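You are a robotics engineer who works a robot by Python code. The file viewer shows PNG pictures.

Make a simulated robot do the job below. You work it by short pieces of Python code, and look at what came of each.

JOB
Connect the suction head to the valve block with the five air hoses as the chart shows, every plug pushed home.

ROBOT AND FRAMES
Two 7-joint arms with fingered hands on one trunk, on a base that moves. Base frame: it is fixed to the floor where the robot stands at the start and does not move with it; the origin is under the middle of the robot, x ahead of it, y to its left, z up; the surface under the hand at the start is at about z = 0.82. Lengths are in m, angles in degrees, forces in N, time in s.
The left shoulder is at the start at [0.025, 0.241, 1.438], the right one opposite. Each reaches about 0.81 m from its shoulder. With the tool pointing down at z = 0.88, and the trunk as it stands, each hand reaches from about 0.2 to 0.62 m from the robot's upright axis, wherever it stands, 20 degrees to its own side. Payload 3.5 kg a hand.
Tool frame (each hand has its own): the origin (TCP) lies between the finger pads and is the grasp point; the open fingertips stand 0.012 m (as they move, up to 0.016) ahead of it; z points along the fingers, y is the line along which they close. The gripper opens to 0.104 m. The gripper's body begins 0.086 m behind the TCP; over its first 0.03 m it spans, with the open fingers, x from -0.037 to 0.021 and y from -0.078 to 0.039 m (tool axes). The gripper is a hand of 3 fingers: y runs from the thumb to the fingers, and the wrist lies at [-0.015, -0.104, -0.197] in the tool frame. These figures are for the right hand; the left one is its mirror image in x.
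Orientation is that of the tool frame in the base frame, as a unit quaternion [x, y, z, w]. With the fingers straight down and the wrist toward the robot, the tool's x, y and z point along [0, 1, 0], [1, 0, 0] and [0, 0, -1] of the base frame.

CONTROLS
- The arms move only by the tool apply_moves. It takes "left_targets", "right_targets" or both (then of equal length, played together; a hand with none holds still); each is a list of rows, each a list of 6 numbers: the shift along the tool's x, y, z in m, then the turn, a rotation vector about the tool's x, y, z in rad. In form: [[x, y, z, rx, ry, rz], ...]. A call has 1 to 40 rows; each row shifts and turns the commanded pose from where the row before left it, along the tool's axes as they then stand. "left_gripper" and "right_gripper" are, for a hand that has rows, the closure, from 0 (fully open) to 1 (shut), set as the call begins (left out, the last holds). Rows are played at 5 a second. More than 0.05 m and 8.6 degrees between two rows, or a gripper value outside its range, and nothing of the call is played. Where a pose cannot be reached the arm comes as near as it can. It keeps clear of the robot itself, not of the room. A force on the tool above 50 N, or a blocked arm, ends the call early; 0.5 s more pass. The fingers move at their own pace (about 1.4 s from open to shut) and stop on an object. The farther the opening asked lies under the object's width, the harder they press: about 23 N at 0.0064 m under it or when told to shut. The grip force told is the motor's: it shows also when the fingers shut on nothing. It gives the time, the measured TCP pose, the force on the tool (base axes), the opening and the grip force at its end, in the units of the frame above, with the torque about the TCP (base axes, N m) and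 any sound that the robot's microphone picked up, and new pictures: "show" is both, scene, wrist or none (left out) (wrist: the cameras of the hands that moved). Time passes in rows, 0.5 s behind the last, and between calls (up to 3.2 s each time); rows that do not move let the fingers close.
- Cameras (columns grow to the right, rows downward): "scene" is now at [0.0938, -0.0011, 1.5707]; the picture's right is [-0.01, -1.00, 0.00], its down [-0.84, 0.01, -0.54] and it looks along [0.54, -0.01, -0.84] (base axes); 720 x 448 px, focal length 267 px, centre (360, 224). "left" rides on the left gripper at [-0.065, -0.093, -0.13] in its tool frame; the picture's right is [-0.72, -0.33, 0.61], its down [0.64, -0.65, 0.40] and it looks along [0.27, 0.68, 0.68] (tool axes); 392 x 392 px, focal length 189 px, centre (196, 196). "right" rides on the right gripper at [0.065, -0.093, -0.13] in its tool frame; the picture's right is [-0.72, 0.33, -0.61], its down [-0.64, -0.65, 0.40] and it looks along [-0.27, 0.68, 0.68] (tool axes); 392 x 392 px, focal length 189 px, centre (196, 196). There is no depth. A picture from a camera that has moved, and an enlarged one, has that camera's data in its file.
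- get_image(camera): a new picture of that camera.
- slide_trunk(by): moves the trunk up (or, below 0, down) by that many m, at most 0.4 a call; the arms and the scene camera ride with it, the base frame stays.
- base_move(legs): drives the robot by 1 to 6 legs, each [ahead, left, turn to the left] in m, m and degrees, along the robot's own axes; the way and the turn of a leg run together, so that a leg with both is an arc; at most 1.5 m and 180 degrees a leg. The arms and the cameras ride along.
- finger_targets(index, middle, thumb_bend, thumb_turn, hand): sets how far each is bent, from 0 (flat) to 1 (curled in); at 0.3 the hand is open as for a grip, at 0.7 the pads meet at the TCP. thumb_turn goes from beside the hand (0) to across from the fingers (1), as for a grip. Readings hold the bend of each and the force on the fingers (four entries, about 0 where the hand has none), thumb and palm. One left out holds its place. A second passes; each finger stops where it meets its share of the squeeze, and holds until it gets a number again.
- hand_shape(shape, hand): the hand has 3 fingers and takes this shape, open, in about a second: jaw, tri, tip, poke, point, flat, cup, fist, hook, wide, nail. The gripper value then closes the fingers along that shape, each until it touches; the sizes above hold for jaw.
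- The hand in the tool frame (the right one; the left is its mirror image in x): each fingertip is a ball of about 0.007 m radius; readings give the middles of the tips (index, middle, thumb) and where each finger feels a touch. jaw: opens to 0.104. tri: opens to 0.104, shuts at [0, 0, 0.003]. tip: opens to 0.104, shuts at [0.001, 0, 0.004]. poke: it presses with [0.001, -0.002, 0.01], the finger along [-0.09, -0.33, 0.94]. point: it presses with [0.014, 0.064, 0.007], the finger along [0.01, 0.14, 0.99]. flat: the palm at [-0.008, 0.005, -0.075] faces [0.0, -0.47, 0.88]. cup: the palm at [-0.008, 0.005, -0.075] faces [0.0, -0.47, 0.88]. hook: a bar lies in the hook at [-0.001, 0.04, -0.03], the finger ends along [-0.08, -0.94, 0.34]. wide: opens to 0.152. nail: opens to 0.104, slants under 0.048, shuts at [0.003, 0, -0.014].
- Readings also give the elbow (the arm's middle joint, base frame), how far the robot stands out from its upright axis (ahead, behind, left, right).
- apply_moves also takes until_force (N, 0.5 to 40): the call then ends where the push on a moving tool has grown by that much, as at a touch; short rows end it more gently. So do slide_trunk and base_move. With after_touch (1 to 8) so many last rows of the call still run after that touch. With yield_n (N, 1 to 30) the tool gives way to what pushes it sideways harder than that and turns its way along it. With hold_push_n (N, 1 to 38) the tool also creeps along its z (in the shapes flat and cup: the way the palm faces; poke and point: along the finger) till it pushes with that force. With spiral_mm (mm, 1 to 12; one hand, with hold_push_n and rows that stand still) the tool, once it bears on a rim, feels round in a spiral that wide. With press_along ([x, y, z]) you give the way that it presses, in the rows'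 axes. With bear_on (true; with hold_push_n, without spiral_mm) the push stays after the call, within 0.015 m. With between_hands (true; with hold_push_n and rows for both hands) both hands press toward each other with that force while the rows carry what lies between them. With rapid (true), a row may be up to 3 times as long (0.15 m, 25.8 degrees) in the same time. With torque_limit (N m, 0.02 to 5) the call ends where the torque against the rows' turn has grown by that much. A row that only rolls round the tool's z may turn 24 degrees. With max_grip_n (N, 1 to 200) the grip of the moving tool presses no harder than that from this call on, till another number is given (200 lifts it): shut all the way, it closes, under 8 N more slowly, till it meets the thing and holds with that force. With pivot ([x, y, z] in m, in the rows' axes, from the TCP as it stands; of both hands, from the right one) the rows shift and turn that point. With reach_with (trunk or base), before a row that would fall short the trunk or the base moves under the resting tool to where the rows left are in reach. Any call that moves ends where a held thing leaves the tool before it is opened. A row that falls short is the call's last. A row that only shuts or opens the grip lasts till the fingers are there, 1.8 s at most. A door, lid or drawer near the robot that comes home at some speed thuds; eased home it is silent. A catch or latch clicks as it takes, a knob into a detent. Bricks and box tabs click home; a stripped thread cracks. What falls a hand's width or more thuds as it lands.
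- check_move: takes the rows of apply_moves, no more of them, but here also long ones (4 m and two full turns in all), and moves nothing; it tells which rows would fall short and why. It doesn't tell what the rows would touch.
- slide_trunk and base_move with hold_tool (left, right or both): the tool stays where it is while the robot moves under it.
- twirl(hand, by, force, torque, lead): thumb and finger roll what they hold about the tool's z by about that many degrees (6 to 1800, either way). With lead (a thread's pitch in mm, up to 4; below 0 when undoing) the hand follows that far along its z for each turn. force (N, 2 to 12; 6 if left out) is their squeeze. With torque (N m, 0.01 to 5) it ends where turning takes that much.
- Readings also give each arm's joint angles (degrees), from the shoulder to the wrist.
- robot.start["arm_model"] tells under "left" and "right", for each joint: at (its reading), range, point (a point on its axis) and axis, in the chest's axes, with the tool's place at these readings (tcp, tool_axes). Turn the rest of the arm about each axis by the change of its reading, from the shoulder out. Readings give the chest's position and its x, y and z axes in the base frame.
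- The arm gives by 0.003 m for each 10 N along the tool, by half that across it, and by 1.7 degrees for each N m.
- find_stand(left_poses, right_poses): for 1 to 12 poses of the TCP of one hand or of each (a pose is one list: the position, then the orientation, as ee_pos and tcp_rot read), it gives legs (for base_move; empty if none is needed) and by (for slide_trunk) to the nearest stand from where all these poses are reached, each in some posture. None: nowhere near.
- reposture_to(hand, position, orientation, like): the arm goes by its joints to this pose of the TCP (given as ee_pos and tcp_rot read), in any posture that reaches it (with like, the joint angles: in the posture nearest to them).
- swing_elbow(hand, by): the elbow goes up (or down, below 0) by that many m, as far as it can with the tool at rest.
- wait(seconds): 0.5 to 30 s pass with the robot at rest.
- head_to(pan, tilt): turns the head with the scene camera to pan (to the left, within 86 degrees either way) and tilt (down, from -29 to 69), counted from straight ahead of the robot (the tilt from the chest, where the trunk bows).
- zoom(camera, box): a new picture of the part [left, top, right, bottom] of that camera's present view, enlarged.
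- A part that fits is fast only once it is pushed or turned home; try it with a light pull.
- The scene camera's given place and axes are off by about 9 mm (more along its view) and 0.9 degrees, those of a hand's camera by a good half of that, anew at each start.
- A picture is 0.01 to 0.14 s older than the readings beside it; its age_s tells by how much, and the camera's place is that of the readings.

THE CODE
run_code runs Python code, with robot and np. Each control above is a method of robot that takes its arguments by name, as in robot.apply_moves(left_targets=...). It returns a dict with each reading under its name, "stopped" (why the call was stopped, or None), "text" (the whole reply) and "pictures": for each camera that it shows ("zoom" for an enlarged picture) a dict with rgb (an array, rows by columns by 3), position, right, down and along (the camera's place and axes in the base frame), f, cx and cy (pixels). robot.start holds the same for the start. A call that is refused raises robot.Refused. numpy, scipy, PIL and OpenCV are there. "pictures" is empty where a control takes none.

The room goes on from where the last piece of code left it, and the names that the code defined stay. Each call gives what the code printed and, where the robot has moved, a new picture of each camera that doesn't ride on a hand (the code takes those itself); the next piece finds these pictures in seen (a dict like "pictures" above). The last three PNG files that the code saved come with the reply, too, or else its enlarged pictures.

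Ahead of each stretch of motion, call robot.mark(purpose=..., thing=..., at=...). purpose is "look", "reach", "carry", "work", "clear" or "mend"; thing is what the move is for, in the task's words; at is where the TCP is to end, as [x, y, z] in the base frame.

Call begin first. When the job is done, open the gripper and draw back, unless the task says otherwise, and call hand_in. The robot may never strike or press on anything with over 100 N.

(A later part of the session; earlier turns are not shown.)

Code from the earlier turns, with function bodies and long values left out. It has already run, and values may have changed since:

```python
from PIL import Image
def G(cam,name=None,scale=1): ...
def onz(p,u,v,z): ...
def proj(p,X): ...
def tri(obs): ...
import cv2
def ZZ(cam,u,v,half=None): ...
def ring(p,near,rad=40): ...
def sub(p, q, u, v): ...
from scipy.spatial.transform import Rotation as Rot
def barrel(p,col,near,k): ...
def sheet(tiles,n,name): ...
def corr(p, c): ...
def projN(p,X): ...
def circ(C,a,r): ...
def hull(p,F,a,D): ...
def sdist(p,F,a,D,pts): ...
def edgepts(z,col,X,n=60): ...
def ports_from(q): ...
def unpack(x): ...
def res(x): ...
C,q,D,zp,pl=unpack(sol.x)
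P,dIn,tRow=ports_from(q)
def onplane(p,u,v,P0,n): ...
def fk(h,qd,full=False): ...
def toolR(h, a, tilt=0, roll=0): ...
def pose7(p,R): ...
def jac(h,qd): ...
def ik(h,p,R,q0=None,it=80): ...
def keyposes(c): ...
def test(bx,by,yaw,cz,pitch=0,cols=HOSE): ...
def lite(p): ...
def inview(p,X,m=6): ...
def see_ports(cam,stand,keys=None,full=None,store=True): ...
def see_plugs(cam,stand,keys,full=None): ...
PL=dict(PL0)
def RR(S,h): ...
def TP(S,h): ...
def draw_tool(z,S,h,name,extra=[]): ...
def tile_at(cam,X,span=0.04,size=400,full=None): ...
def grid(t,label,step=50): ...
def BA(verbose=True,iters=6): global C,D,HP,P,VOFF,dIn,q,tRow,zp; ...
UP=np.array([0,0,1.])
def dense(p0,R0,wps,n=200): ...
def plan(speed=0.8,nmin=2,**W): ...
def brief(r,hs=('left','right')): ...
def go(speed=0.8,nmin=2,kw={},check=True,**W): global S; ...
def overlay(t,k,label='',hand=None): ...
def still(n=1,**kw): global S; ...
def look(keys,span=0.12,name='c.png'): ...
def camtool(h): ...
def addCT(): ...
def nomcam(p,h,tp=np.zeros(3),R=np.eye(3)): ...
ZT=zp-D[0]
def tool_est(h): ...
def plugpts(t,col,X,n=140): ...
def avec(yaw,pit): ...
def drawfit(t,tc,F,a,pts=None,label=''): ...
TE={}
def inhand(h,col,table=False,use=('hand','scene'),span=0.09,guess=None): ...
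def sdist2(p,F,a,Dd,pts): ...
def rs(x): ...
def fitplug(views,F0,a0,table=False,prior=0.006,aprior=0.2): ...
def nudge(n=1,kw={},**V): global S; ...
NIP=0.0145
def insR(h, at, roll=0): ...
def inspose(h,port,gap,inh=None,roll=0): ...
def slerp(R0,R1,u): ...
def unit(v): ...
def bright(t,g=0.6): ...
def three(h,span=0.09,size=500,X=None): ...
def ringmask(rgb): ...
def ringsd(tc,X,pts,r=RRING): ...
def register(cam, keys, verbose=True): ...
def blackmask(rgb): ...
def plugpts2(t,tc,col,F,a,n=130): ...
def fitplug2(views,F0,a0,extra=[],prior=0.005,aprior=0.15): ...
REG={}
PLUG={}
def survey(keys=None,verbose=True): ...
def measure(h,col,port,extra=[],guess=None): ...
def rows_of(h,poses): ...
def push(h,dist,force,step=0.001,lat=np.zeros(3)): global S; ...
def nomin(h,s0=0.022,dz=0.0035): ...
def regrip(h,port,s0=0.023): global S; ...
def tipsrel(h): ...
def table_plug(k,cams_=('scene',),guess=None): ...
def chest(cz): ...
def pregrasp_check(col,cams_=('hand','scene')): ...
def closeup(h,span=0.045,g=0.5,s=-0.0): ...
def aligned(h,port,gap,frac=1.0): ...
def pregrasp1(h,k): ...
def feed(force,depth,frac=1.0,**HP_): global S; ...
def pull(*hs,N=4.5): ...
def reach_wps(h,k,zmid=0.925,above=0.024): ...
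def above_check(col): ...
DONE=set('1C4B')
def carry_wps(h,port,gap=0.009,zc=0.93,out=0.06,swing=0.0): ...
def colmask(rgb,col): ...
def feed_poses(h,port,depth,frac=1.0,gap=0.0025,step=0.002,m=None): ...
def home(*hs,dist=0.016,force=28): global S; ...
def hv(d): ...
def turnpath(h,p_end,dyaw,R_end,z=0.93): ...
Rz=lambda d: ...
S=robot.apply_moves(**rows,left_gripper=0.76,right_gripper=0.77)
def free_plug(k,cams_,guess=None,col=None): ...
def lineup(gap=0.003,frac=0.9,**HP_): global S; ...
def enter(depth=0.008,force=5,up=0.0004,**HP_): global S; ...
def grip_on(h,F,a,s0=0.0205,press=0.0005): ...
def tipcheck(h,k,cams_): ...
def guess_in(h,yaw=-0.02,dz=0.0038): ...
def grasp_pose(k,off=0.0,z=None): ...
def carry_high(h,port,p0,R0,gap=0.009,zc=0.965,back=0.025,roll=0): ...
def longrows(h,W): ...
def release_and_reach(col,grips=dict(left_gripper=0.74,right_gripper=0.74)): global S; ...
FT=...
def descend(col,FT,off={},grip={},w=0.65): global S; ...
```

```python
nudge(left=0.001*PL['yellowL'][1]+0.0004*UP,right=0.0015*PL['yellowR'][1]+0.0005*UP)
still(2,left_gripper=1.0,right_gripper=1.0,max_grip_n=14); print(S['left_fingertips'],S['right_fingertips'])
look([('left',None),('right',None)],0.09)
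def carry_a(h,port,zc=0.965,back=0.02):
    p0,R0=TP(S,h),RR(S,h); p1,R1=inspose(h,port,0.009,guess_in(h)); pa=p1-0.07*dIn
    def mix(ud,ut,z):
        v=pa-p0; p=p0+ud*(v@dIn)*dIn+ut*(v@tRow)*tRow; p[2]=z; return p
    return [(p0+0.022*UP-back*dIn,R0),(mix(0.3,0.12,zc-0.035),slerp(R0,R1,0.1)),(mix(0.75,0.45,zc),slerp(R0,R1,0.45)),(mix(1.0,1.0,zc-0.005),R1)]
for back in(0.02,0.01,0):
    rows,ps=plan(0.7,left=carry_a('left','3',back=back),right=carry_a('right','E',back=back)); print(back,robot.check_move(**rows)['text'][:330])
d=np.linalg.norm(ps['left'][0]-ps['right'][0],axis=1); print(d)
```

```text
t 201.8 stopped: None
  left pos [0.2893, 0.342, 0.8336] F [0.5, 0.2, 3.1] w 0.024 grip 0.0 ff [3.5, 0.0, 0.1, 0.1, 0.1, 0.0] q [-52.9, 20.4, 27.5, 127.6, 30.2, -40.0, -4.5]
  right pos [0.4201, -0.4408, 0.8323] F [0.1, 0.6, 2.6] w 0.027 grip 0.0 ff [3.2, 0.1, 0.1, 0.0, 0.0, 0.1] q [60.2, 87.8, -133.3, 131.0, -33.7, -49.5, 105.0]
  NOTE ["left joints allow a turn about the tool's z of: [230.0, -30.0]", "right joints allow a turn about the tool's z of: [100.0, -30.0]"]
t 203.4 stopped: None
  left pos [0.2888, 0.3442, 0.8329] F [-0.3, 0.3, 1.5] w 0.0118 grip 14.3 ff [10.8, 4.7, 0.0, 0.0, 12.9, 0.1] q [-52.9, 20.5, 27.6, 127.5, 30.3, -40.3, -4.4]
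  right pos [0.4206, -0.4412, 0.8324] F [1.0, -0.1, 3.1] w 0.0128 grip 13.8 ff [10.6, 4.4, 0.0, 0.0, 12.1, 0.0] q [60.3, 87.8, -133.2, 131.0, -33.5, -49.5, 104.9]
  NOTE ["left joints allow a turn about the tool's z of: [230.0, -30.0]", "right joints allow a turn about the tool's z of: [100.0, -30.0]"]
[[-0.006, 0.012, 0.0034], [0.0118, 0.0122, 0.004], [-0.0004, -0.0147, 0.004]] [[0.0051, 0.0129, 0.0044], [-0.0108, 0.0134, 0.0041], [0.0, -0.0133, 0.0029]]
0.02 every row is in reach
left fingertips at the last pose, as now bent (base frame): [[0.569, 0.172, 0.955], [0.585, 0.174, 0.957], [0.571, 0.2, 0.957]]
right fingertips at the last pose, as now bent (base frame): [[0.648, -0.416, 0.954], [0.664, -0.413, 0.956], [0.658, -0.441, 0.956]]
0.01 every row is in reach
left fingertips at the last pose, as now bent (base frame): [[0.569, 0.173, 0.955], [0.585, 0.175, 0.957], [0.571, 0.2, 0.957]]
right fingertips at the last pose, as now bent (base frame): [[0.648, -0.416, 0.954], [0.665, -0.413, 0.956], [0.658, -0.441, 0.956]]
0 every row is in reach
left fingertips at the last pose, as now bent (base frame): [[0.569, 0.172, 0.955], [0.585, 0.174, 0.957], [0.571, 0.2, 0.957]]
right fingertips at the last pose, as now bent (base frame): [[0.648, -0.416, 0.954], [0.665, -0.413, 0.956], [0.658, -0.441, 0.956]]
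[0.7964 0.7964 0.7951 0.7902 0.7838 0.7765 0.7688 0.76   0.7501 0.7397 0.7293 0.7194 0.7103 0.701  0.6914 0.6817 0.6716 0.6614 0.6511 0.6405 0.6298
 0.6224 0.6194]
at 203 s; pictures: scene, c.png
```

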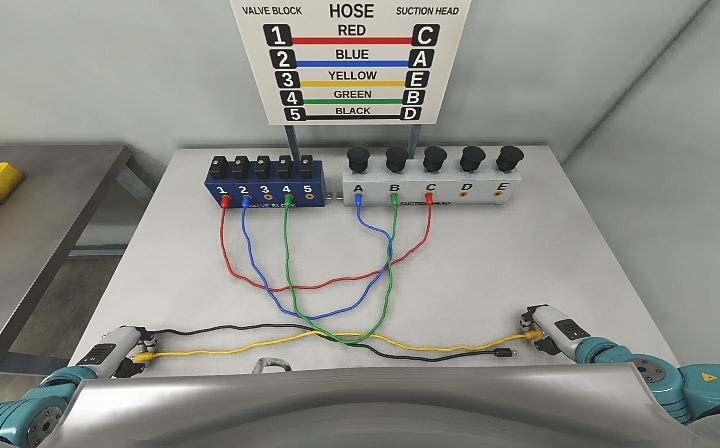

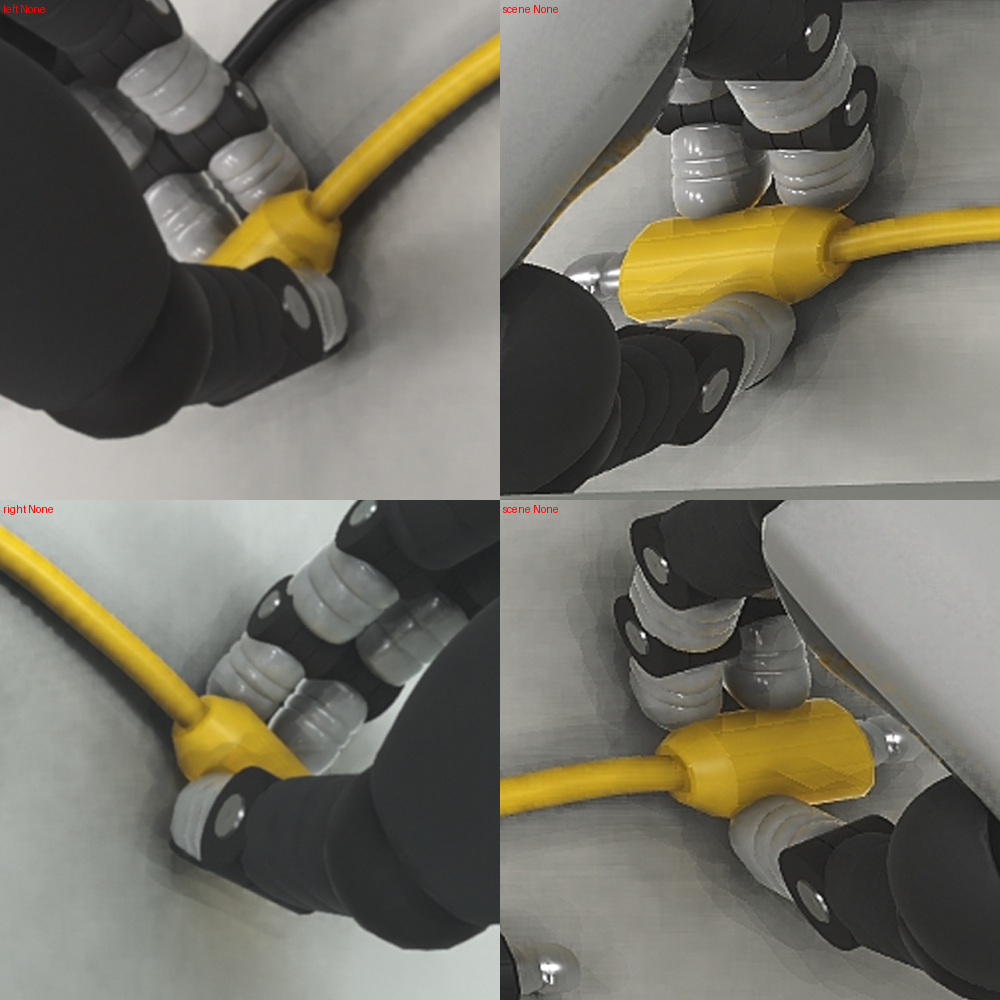

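```python
p1,_=inspose('left','3',0.009,guess_in('left'))
robot.mark(purpose='carry',thing='yellow hose',at=list(map(float,p1)))
go(left=carry_a('left','3'),right=carry_a('right','E'),speed=0.75)
ok=S['stopped'] is None and min(S['left_finger forces'][4],S['right_finger forces'][4])>4
if ok:
    S=robot.slide_trunk(by=-0.06); brief(S); print(S['chest position'],S['right_elbow'])
    ok=S['stopped'] is None
if ok:
    W={}
    for h,port in(('left','3'),('right','E')):
        p1,R1=inspose(h,port,0.010,guess_in(h)); W[h]=[(p1-0.02*dIn+0.006*UP,R1),(p1,R1)]
    go(speed=0.55,**W)
    survey(keys=['3','5','D','E'])
    sheet(measure('left','yellow','3',guess=guess_in('left'))+measure('right','yellow','E',guess=guess_in('right')),3,'c.png'); tipsrel('left'); tipsrel('right')
```

```text
t 208.1 stopped: None
  left pos [0.5731, 0.1849, 0.96] F [-0.5, -0.4, -1.0] w 0.0113 grip 13.6 ff [8.6, 4.2, 0.0, 0.1, 12.5, 0.0] q [36.6, 43.2, -29.1, 96.6, 82.9, -82.4, -65.2]
  right pos [0.6553, -0.4275, 0.9591] F [-0.4, 0.2, -1.0] w 0.0125 grip 13.9 ff [8.4, 4.2, 0.0, 0.0, 12.1, 0.0] q [56.1, 66.7, -60.8, 78.0, 115.4, -72.7, -93.9]
  NOTE ["left joints allow a turn about the tool's z of: [140.0, -170.0]", "right joints allow a turn about the tool's z of: [50.0, -110.0]"]
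  err left [ 0.8526 -1.304   0.    ] deg [-0.0623 -0.1277  0.0832]
  err right [-1.3456 -0.091  -0.9   ] deg [0.2396 0.1171 0.111 ]
t 209.5 stopped: None
  left pos [0.5726, 0.1851, 0.9004] F [-0.3, -0.5, -0.3] w 0.0113 grip 14.0 ff [8.2, 4.2, 0.1, 0.1, 12.4, 0.1] q [36.7, 45.0, -28.6, 100.1, 83.5, -81.8, -63.4]
  right pos [0.6545, -0.4281, 0.9009] F [-0.3, 0.1, -0.8] w 0.0123 grip 13.6 ff [7.8, 4.9, 0.0, 0.0, 12.2, 0.1] q [37.3, 61.0, -28.4, 81.8, 101.6, -83.4, -88.8]
[0.196, -0.0997, 1.2249] [0.3879, -0.5737, 1.0981]
t 211.4 stopped: None
  left pos [0.6403, 0.1943, 0.8726] F [-0.5, 0.1, 0.6] w 0.0111 grip 14.3 ff [8.3, 4.0, 0.0, 0.1, 12.1, 0.0] q [46.8, 35.3, -32.8, 77.5, 80.8, -82.4, -75.3]
  right pos [0.7266, -0.4164, 0.8728] F [0.7, 0.2, 0.9] w 0.0123 grip 14.1 ff [7.5, 5.0, 0.1, 0.1, 12.3, 0.0] q [52.7, 46.1, -34.2, 55.9, 92.4, -87.4, -99.1]
  NOTE ["left joints allow a turn about the tool's z of: [110.0, -220.0]", "right joints allow a turn about the tool's z of: [290.0, -80.0]"]
  err left [-0.3028 -1.3138 -0.8836] deg [-0.1626 -0.1335 -0.1523]
  err right [ 1.599   1.5993 -0.6836] deg [ 0.0473 -0.3568  0.0948]
reg scene ['5', 'D'] [ 0.0435 -0.0381  0.1648  0.091   0.0821 -0.1883] 0.13
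reg left ['3', 'D', 'E'] [-0.2869  0.501  -0.4867 -0.0661 -1.0369 -0.4493] -0.2
reg right ['3', '5', 'E'] [-1.0608  0.4102  0.2268 -1.1086 -1.8556 -0.0341] -0.03
left nipple to port mm: along -10.8 right -2.6 up 1.2 | axis deg right -3.5 up 4.4 | tips s [27.4414 10.2337 19.5997] rad [13.2397 13.715  12.4735] off [ 0.3 -0.1  0.  -0.3  0.   0. ] sd [ 0.3  0.3  0.4  9.8 18.3]
right nipple to port mm: along -10.5 right 1.1 up -1.6 | axis deg right 2.2 up 2.9 | tips s [24.1542  8.6043 17.5392] rad [13.6042 14.0648 12.7374] off [-0.1  0.1 -0.2 -0.2  0.  -0.2] sd [ 0.3  0.3  0.2 12.6 15.9]
  tips right [ 13.1459  13.5023 -12.2371] up [1.4066 2.3154 2.2316]
  tips right [-13.5149 -13.7536  12.2137] up [1.4936 2.9185 3.5575]
at 212 s; pictures: scene, c.png
```

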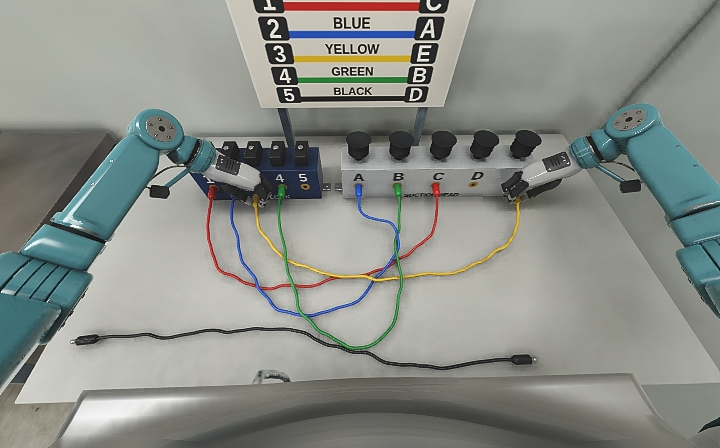

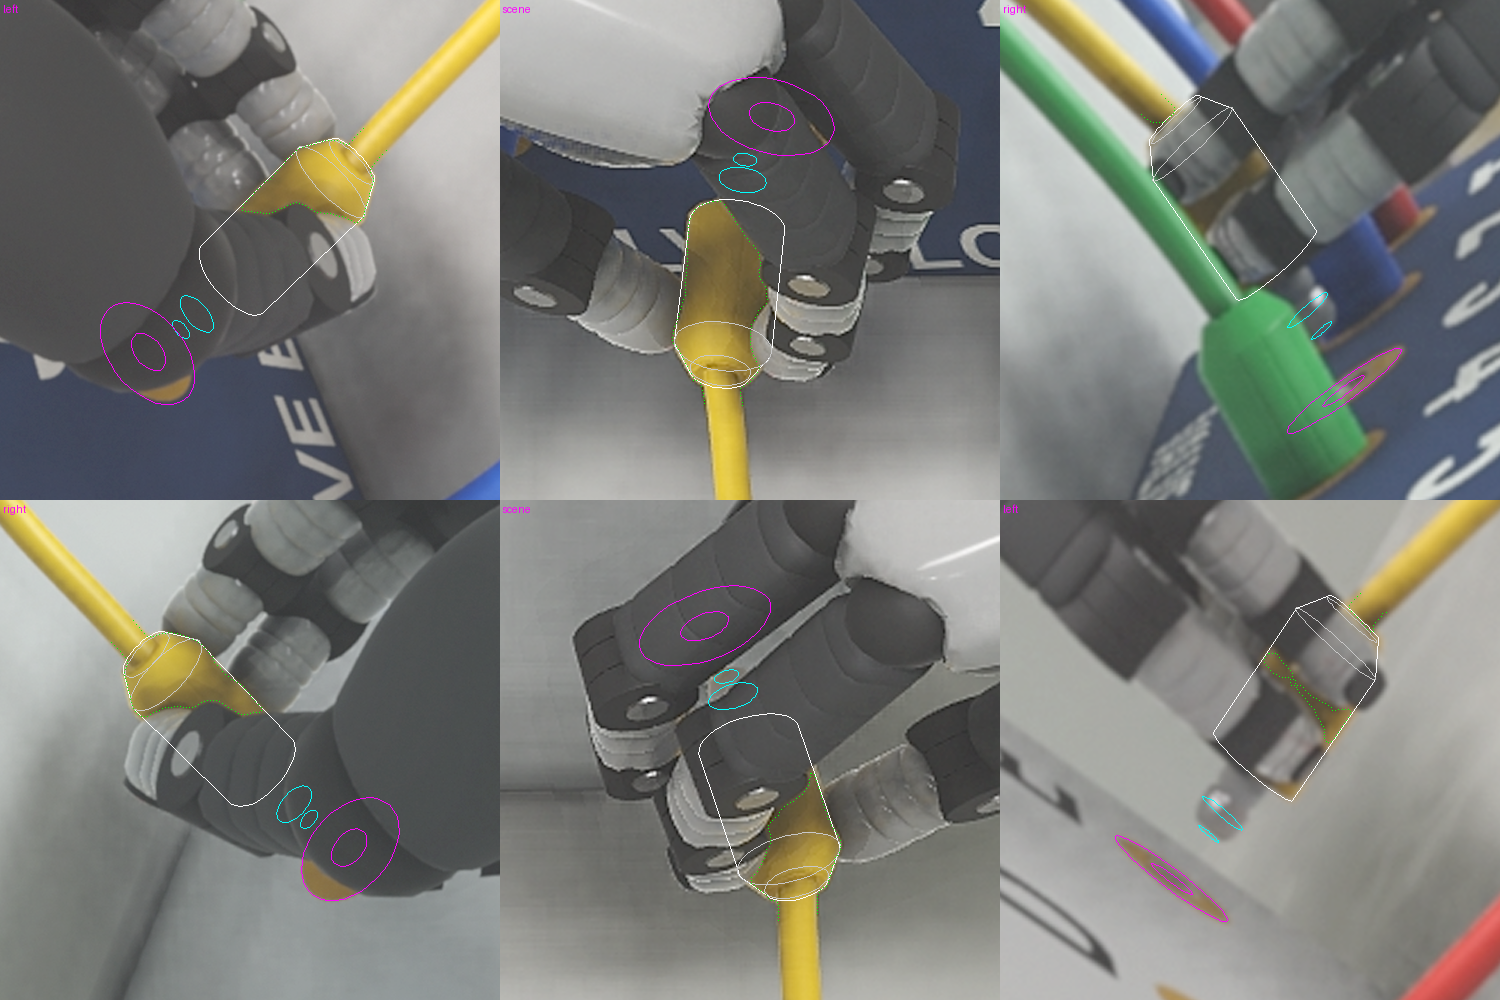

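```python
PFRAC=dict(left=0.35,right=0.1)
def aligned(h,port,gap,frac=1.0):
    F,a=PLUG[h]; yaw=np.arctan2(a@tRow,a@dIn); pit=np.arcsin(a[2])
    dR=Rot.from_rotvec(UP*yaw*frac).as_matrix()@Rot.from_rotvec(-tRow*pit*(PFRAC[h] if pit>0 else frac)).as_matrix()
    tp=TP(S,h); return P[port]-gap*dIn+dR@(tp-(F+NIP*a)),dR@RR(S,h)
for h,port in(('left','3'),('right','E')):
    p,R=aligned(h,port,0.003,0.9); a2=R@RR(S,h).T@PLUG[h][1]; print(np.degrees([a2@tRow,a2[2]]))
robot.mark(purpose='carry',thing='yellow plugs to ports 3 and E',at=list(map(float,aligned('left','3',0.003)[0])))
lineup(left='3',right='E')
survey(keys=['3','5','D','E'],verbose=False)
sheet(measure('left','yellow','3')+measure('right','yellow','E'),3,'c.png'); tipsrel('left'); tipsrel('right')
```

```text
[-0.3468  2.8667]
[0.2162 2.5848]
t 212.9 stopped: None
  left pos [0.648, 0.1962, 0.8733] F [-0.3, 0.9, -0.8] w 0.011 grip 9.8 ff [8.2, 3.8, 0.0, 0.1, 12.0, 0.1] q [50.6, 32.8, -34.2, 70.7, 81.6, -85.5, -79.8]
  right pos [0.7331, -0.4161, 0.8751] F [0.7, 0.4, -0.5] w 0.0126 grip 13.6 ff [7.9, 4.4, 0.1, 0.1, 11.9, 0.1] q [56.0, 44.0, -35.3, 50.8, 91.4, -89.6, -102.6]
  NOTE ["left joints allow a turn about the tool's z of: [100.0, -280.0]", "right joints allow a turn about the tool's z of: [280.0, -30.0]"]
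left nipple to port mm: along -2.8 right -1.0 up 0.4 | axis deg right -0.4 up 2.8 | tips s [27.4414 10.2337 19.5997] rad [13.2397 13.715  12.4735] off [0. 0. 0. 0. 0. 0.] sd [  5.   5.   5. 150. 150.]
right nipple to port mm: along -3.3 right 0.2 up -0.6 | axis deg right 0.3 up 3.3 | tips s [24.2388  8.675  18.3102] rad [13.1688 13.7286 13.3125] off [-0.3  0.1 -0.2 -0.  -0.2 -0.2] sd [ 0.3  0.3  0.3 14.9 17.8]
  tips right [ 13.1668  13.5213 -12.2661] up [1.387  2.2967 2.2562]
  tips right [-12.9718 -13.2688  12.2056] up [2.2688 3.5206 5.3023]
at 216 s; pictures: scene, c.png
```

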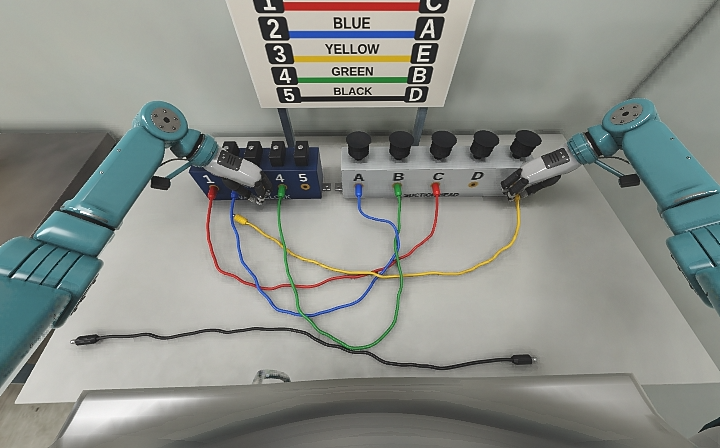

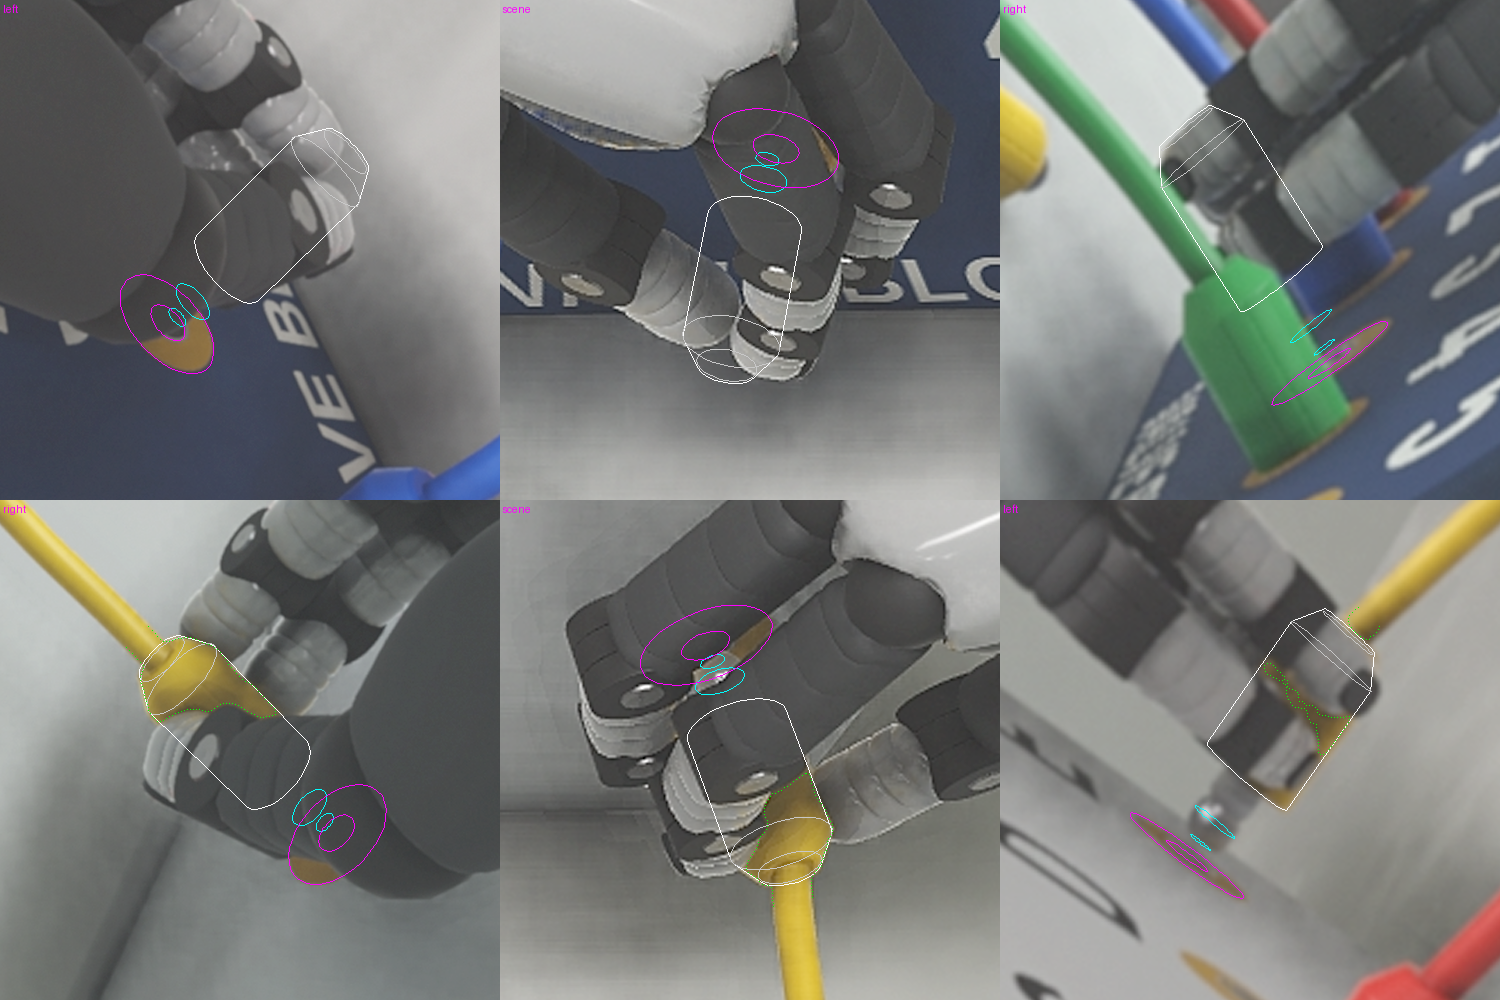

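```python
def enter_rows(h,port,depth=0.009,up=0.0005,step=0.0025):
    F,a=PLUG[h]; e=F+NIP*a-P[port]; lat=-(e-(e@dIn)*dIn)+up*UP; dist=depth-e@dIn; n=int(np.ceil(dist/step)); p0,R=TP(S,h),RR(S,h)
    return rows_of(h,[(p0+lat+dIn*dist*(i+1)/n,R) for i in range(n)])
robot.mark(purpose='work',thing='yellow plug into suction head port E',at=list(map(float,TP(S,'right')+0.018*dIn)))
rows=enter_rows('right','E'); p0=TP(S,'right')
S=robot.apply_moves(right_targets=rows,left_targets=[[0]*6]*len(rows),left_gripper=0.74,until_force=9); brief(S)
print('moved',(TP(S,'right')-p0)@dIn)
if S['stopped'] and 'left hand' in S['stopped'] and 'held thing' in S['stopped']:
    F,a=PLUG['right']; PLUG['right']=(F+((TP(S,'right')-p0)@dIn)*dIn,a)
    S=robot.apply_moves(right_targets=enter_rows('right','E'),until_force=9); brief(S,['right'])
survey(keys=['3','5','D','E'],verbose=False)
sheet(measure('right','yellow','E'),3,'c.png'); tipsrel('right')
```

```text
t 217.6 stopped: None
  left pos [0.6475, 0.1961, 0.8734] F [-1.3, 0.5, -0.2] w 0.0254 grip 0.1 ff [0.1, 0.0, 0.1, 0.0, 0.0, 0.0] q [50.6, 32.8, -34.2, 70.8, 81.6, -85.5, -79.8]
  right pos [0.7449, -0.4155, 0.8738] F [-4.4, 0.6, 0.6] w 0.0107 grip 14.1 ff [7.4, 4.7, 0.1, 0.1, 11.2, 0.1] q [59.6, 41.2, -36.3, 44.4, 89.8, -90.4, -105.2]
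  NOTE ["left joints allow a turn about the tool's z of: [100.0, -280.0]", "right joints allow a turn about the tool's z of: [260.0, -20.0]"]
moved 0.011771583267989142
right nipple to port mm: along 7.2 right -0.2 up -0.2 | axis deg right -0.6 up 3.4 | tips s [23.3306  7.759  18.2076] rad [12.7516 13.0156 13.039 ] off [-0.2  0.2 -0.3 -0.  -0.2 -0.3] sd [ 0.3  0.3  0.2 15.2 17.8]
  tips right [-12.6697 -12.7476  12.8058] up [1.4276 2.6125 2.4548]
at 218 s; pictures: scene, c.png
```

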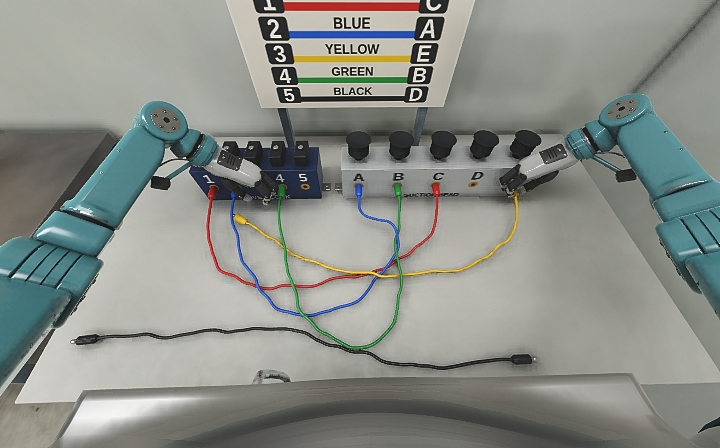

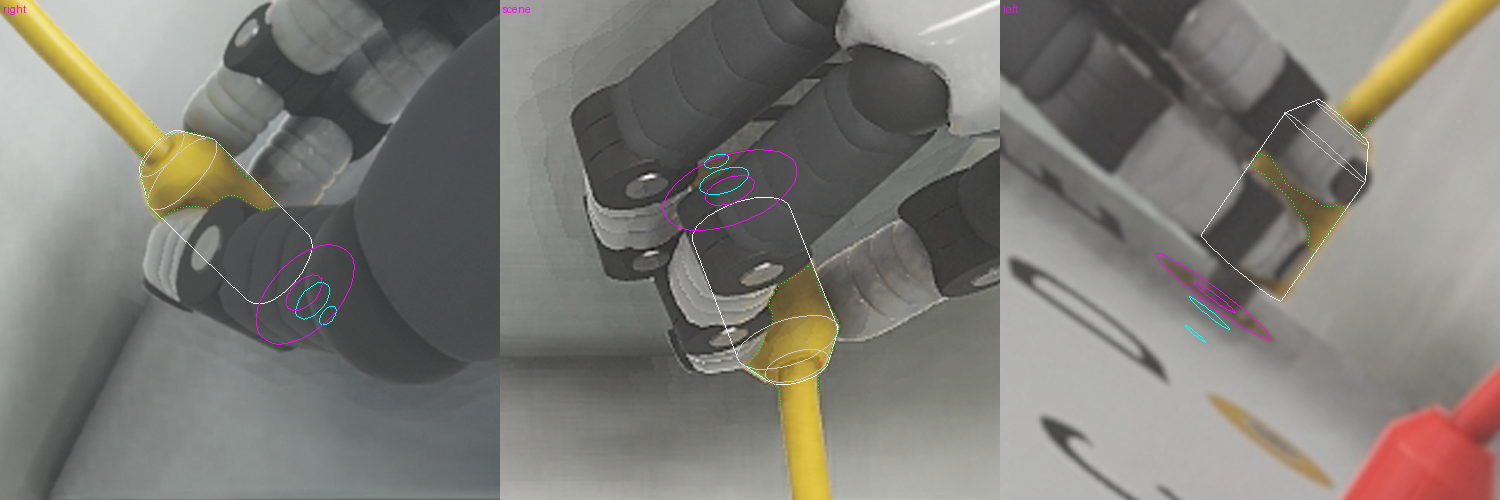

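```python
push('right',0.005,8,step=0.0017,lat=0.001*UP)
survey(keys=['3','5','D','E'],verbose=False); _=measure('right','yellow','E')
TILT=9
regrip('right','E',s0=0.0215)
survey(keys=['3','5','D','E'],verbose=False)
sheet(measure('right','yellow','E'),3,'c.png'); tipsrel('right')
```

```text
t 218.5 stopped: None
  right pos [0.7471, -0.4148, 0.8761] F [-9.4, 1.0, 0.1] w 0.011 grip 13.7 ff [8.4, 4.6, 0.1, 0.0, 11.9, 0.0] q [61.1, 40.2, -36.7, 41.9, 89.3, -90.9, -106.1]
  NOTE ["right joints allow a turn about the tool's z of: [250.0, -10.0]"]
  moved mm 2.274907643805523 force along -9.175808614549801
right nipple to port mm: along 8.9 right 0.2 up -0.2 | axis deg right 1.0 up 1.3 | tips s [23.1246  7.4153 18.0734] rad [12.7703 14.6203 12.8187] off [-0.2  0.1 -0.2 -0.1 -0.2 -0.2] sd [ 0.3  0.3  0.2 14.9 11.9]
t 219.8 stopped: None
  right pos [0.7453, -0.4155, 0.8747] F [-0.6, -0.5, 0.6] w 0.0231 grip 0.0 ff [0.0, 0.1, 0.0, 0.0, 0.0, 0.0] q [54.7, 44.3, -33.8, 52.6, 91.0, -86.0, -99.9]
  NOTE ["right joints allow a turn about the tool's z of: [270.0, -40.0]"]
  left to go [-2.5167 -0.2606 -1.4503] [0.0078 0.0797 0.3642]
right nipple to port mm: along 9.3 right 0.2 up -0.7 | axis deg right 1.3 up 1.0 | tips s [26.1395  9.7196 20.9152] rad [19.0273 20.4328 21.3109] off [-0.3 -0.  -0.1 -0.2 -0.1 -0.1] sd [ 0.3  0.3  0.3 10.1 12.3]
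  tips right [-18.983  -20.1138  20.9357] up [1.2361 3.5766 3.9457]
at 220 s; pictures: scene, c.png
```

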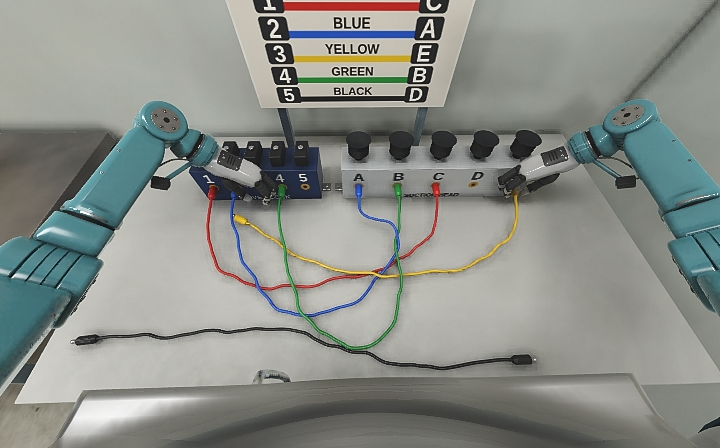

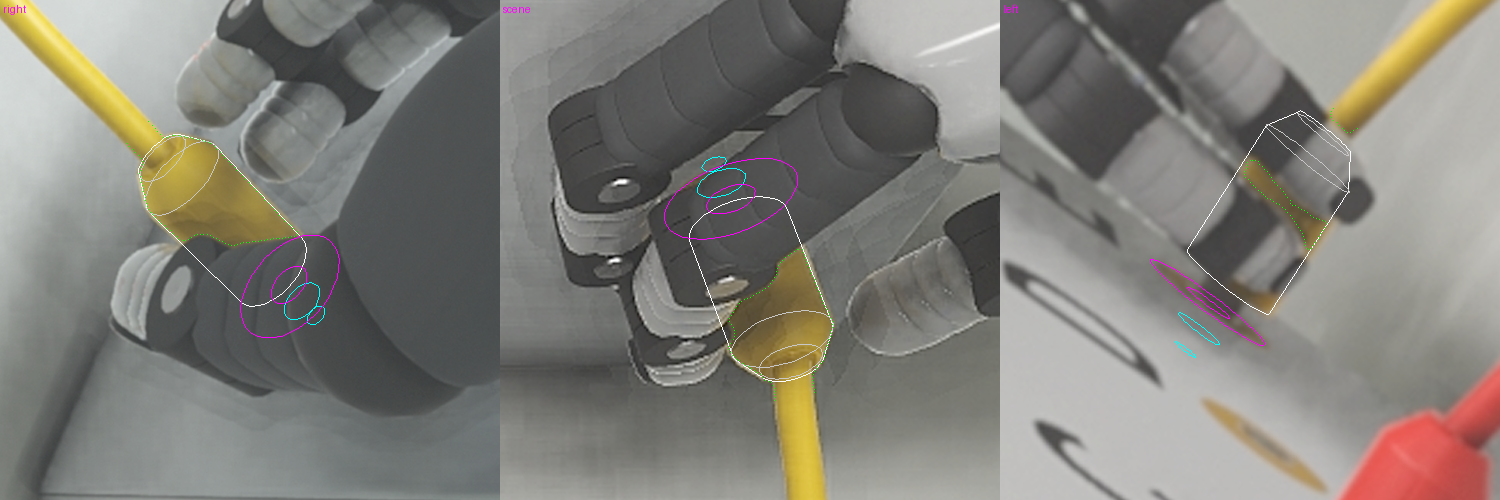

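```python
PORT=dict(left='3',right='E')
robot.mark(purpose='work',thing='yellow plug into suction head port E',at=list(map(float,TP(S,'right')+0.006*dIn)))
nudge(right=-0.0028*UP-0.001*dIn-0.0005*tRow)
still(1,right_gripper=1.0,max_grip_n=200)
home('right',dist=0.017)
survey(keys=['3','5','D','E'],verbose=False)
sheet(measure('right','yellow','E'),3,'c.png'); tipsrel('right')
```

```text
t 220.5 stopped: None
  right pos [0.7433, -0.4146, 0.8716] F [-0.4, 0.6, -0.2] w 0.0231 grip 0.1 ff [0.0, 0.0, 0.1, 0.1, 0.0, 0.1] q [54.2, 44.2, -33.7, 52.7, 91.0, -85.7, -100.1]
  NOTE ["right joints allow a turn about the tool's z of: [270.0, -40.0]"]
t 222.1 stopped: None
  right pos [0.7403, -0.4152, 0.871] F [-4.3, -1.3, 0.1] w 0.009 grip 22.9 ff [17.3, 8.4, 0.0, 0.0, 20.7, 0.0] q [54.0, 44.4, -33.7, 52.8, 91.0, -85.8, -100.1]
  NOTE ["right joints allow a turn about the tool's z of: [270.0, -40.0]"]
t 224.3 stopped: None
  right pos [0.7485, -0.417, 0.869] F [-28.2, 0.5, 1.1] w 0.0088 grip 23.2 ff [24.6, 9.7, 0.0, 0.0, 20.8, 0.0] q [58.2, 41.2, -34.9, 44.7, 89.4, -87.6, -104.1]
  NOTE ["right joints allow a turn about the tool's z of: [250.0, -20.0]", 'heard: snap']
  right moved 7.9 force along -27.9 right -4.3 up 1.1 [0.0, 0.02, 0.32]
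right nipple to port mm: along 14.2 right 0.8 up -1.5 | axis deg right 2.8 up -1.0 | tips s [28.5419 11.4259 20.875 ] rad [11.7136 12.3021 13.4343] off [-0.   0.1 -0.1  0.1 -0.1 -0.1] sd [ 0.3  0.3  0.3 17.7 21.9]
  tips right [ -9.99   -12.0767  13.2736] up [-6.1045 -2.2794 -1.9567]
at 224 s; pictures: scene, c.png
```

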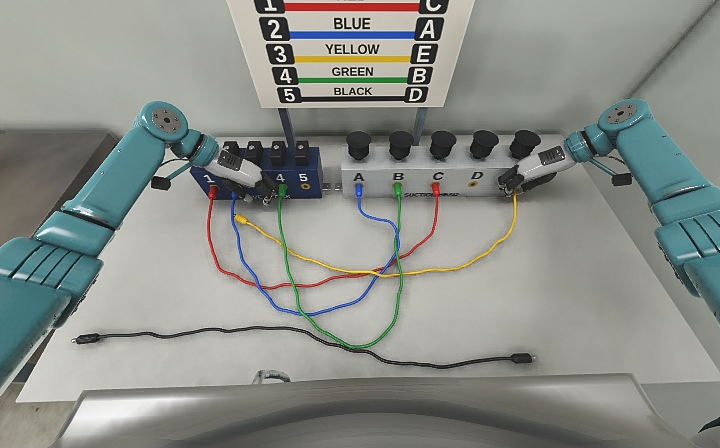

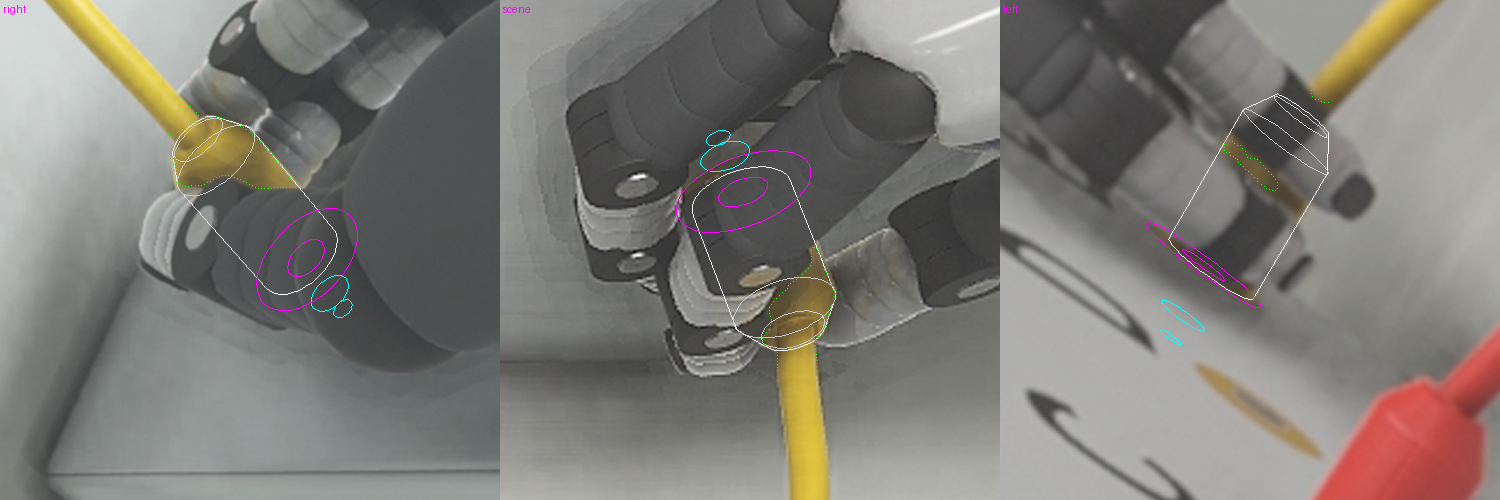

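```python
robot.mark(purpose='work',thing='light pull on the yellow plug in port E',at=list(map(float,TP(S,'right')-0.006*dIn)))
pull('right',N=5); DONE.add('E')
survey(keys=['3','5','D'],verbose=False)
tl=measure('right','yellow','E')
zz=robot.zoom(camera='scene',box=[190,175,320,256])['pictures']['zoom']; Image.fromarray(zz['rgb']).save('a.png'); zc=corr(zz,REG['scene'])
m=cv2.morphologyEx(colmask(zz['rgb'],'yellow'),cv2.MORPH_OPEN,cv2.getStructuringElement(cv2.MORPH_ELLIPSE,(25,25))); ys,xs=np.nonzero(m); Mc=onz(zc,xs.mean(),ys.mean(),zp); print(Mc)
F,a,t2=free_plug('yellowL',('scene','left','right'),guess=(Mc+0.015*hv(55),hv(55))); sheet(tl+t2,3,'b.png'); print((F-P['3'])@dIn,(F-P['3'])@tRow)
G('left','c.png',2);
```

```text
t 225.4 stopped: None
  right pos [0.7429, -0.4163, 0.8696] F [8.0, -2.2, -0.3] w 0.0085 grip 22.8 ff [11.8, 7.6, 0.0, 0.0, 22.6, 0.0] q [53.4, 44.5, -33.0, 53.7, 90.7, -85.3, -100.1]
  NOTE ["right joints allow a turn about the tool's z of: [280.0, -40.0]"]
  right pull N 7.6
right nipple to port mm: along 14.1 right -0.7 up 0.0 | axis deg right 1.6 up -0.4 | tips s [30.6527 15.6296 23.3411] rad [10.5297 12.8252 12.4538] off [ 0.1 -0.   0.1  0.3 -0.2  0.1] sd [ 0.3  0.3  0.3 15.9 14.4]
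[0.6129 0.2384 0.8286]
yellowL F [0.6181 0.251  0.8297] rear z 0.8296 yaw 66.5 pitch 0.3 [-0.1 -0.2  0.2 -0.2  0.   0.1] [0.2 0.3 0.3 6.  9.2]
-0.060200218043456794 -0.05793574652564539
at 225 s; pictures: scene, a.png, b.png, c.png
```

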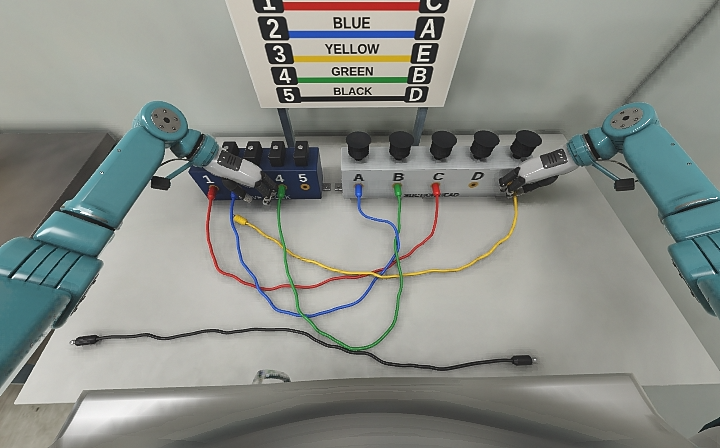

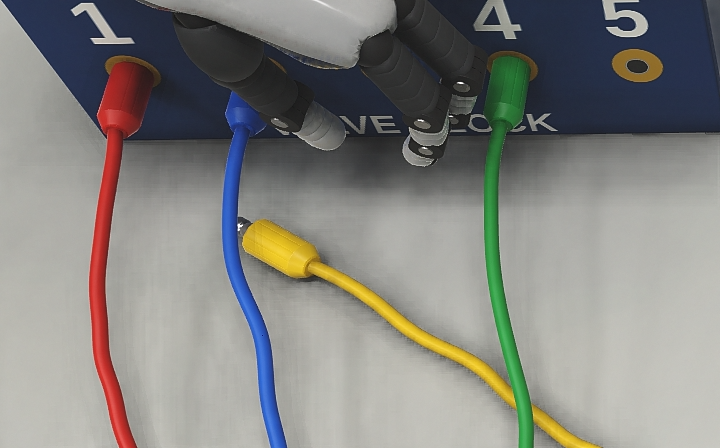

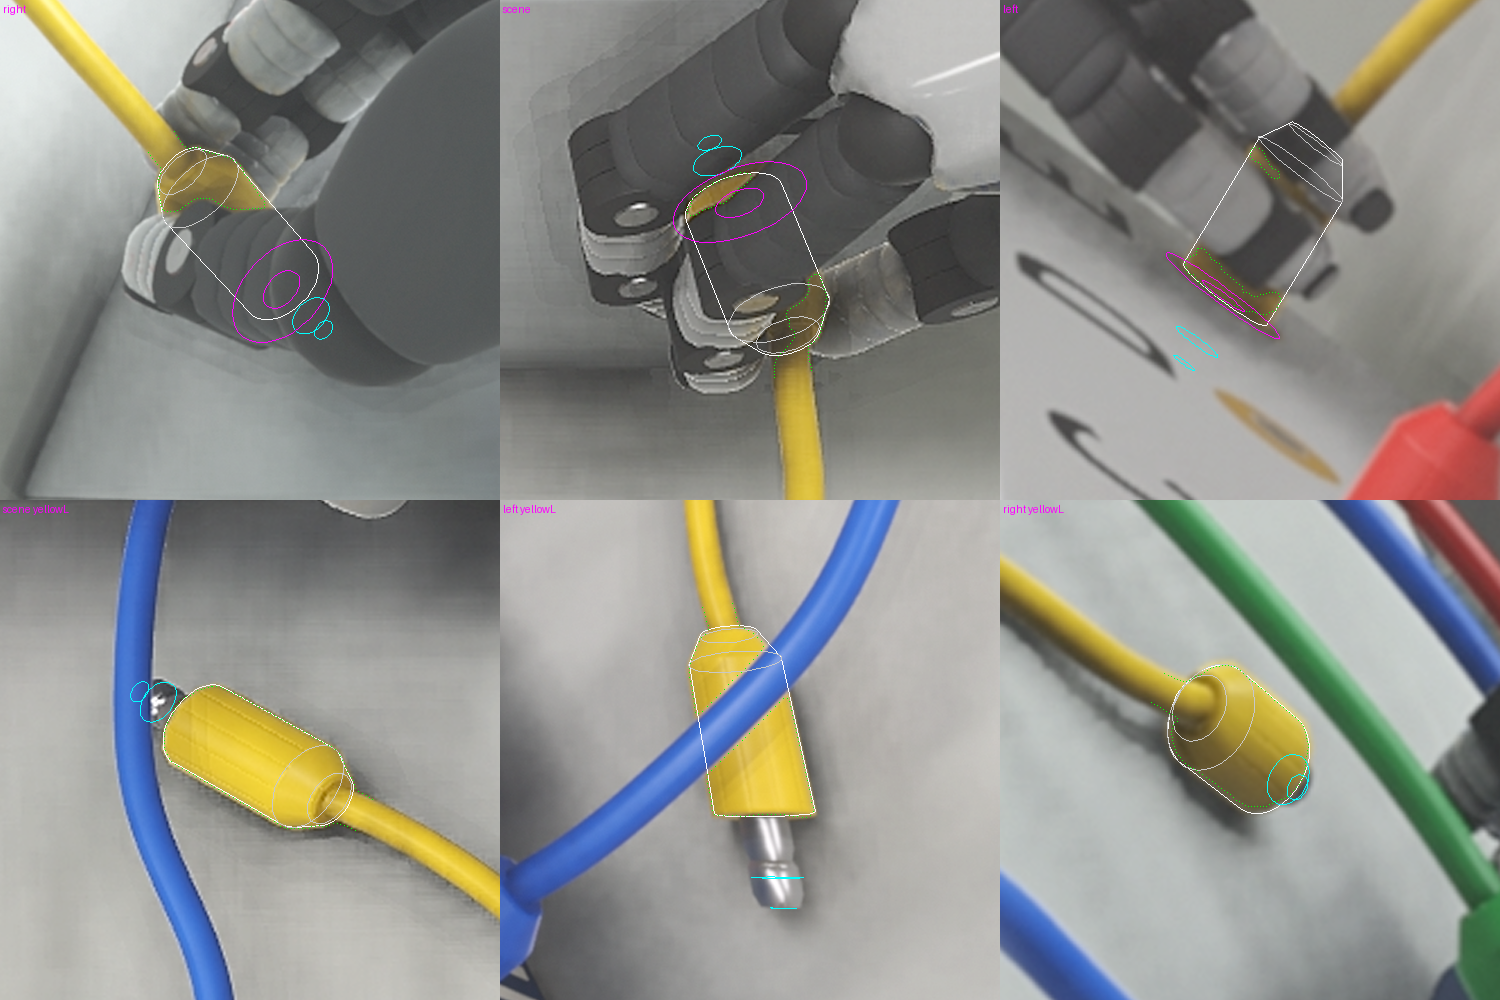

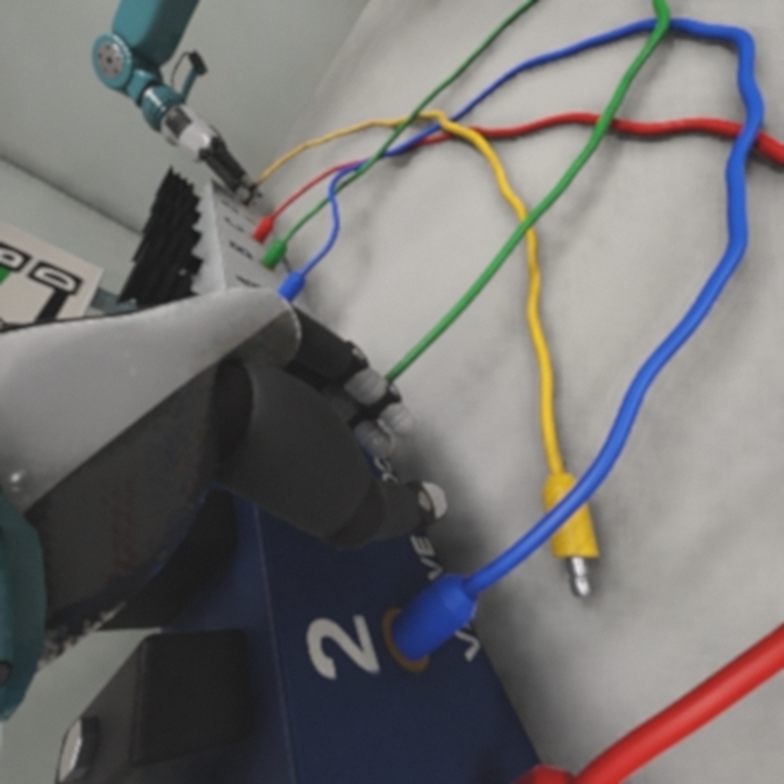

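```python
import inspect
print(F,a, PL['yellowL'])
PL['yellowL']=(F.copy(),a.copy())
G('scene','s.png',2)
G('left','l.png',2)
t=tile_at('scene',F-0.012*a,0.25,800); Image.fromarray(t['rgb']).save('z.png')
```

```text
[0.6181 0.251  0.8297] [0.3989 0.917  0.0049] (array([0.2843, 0.3624, 0.8287]), array([-0.1961,  0.9806,  0.    ]))
at 225 s; pictures: s.png, l.png, z.png
```

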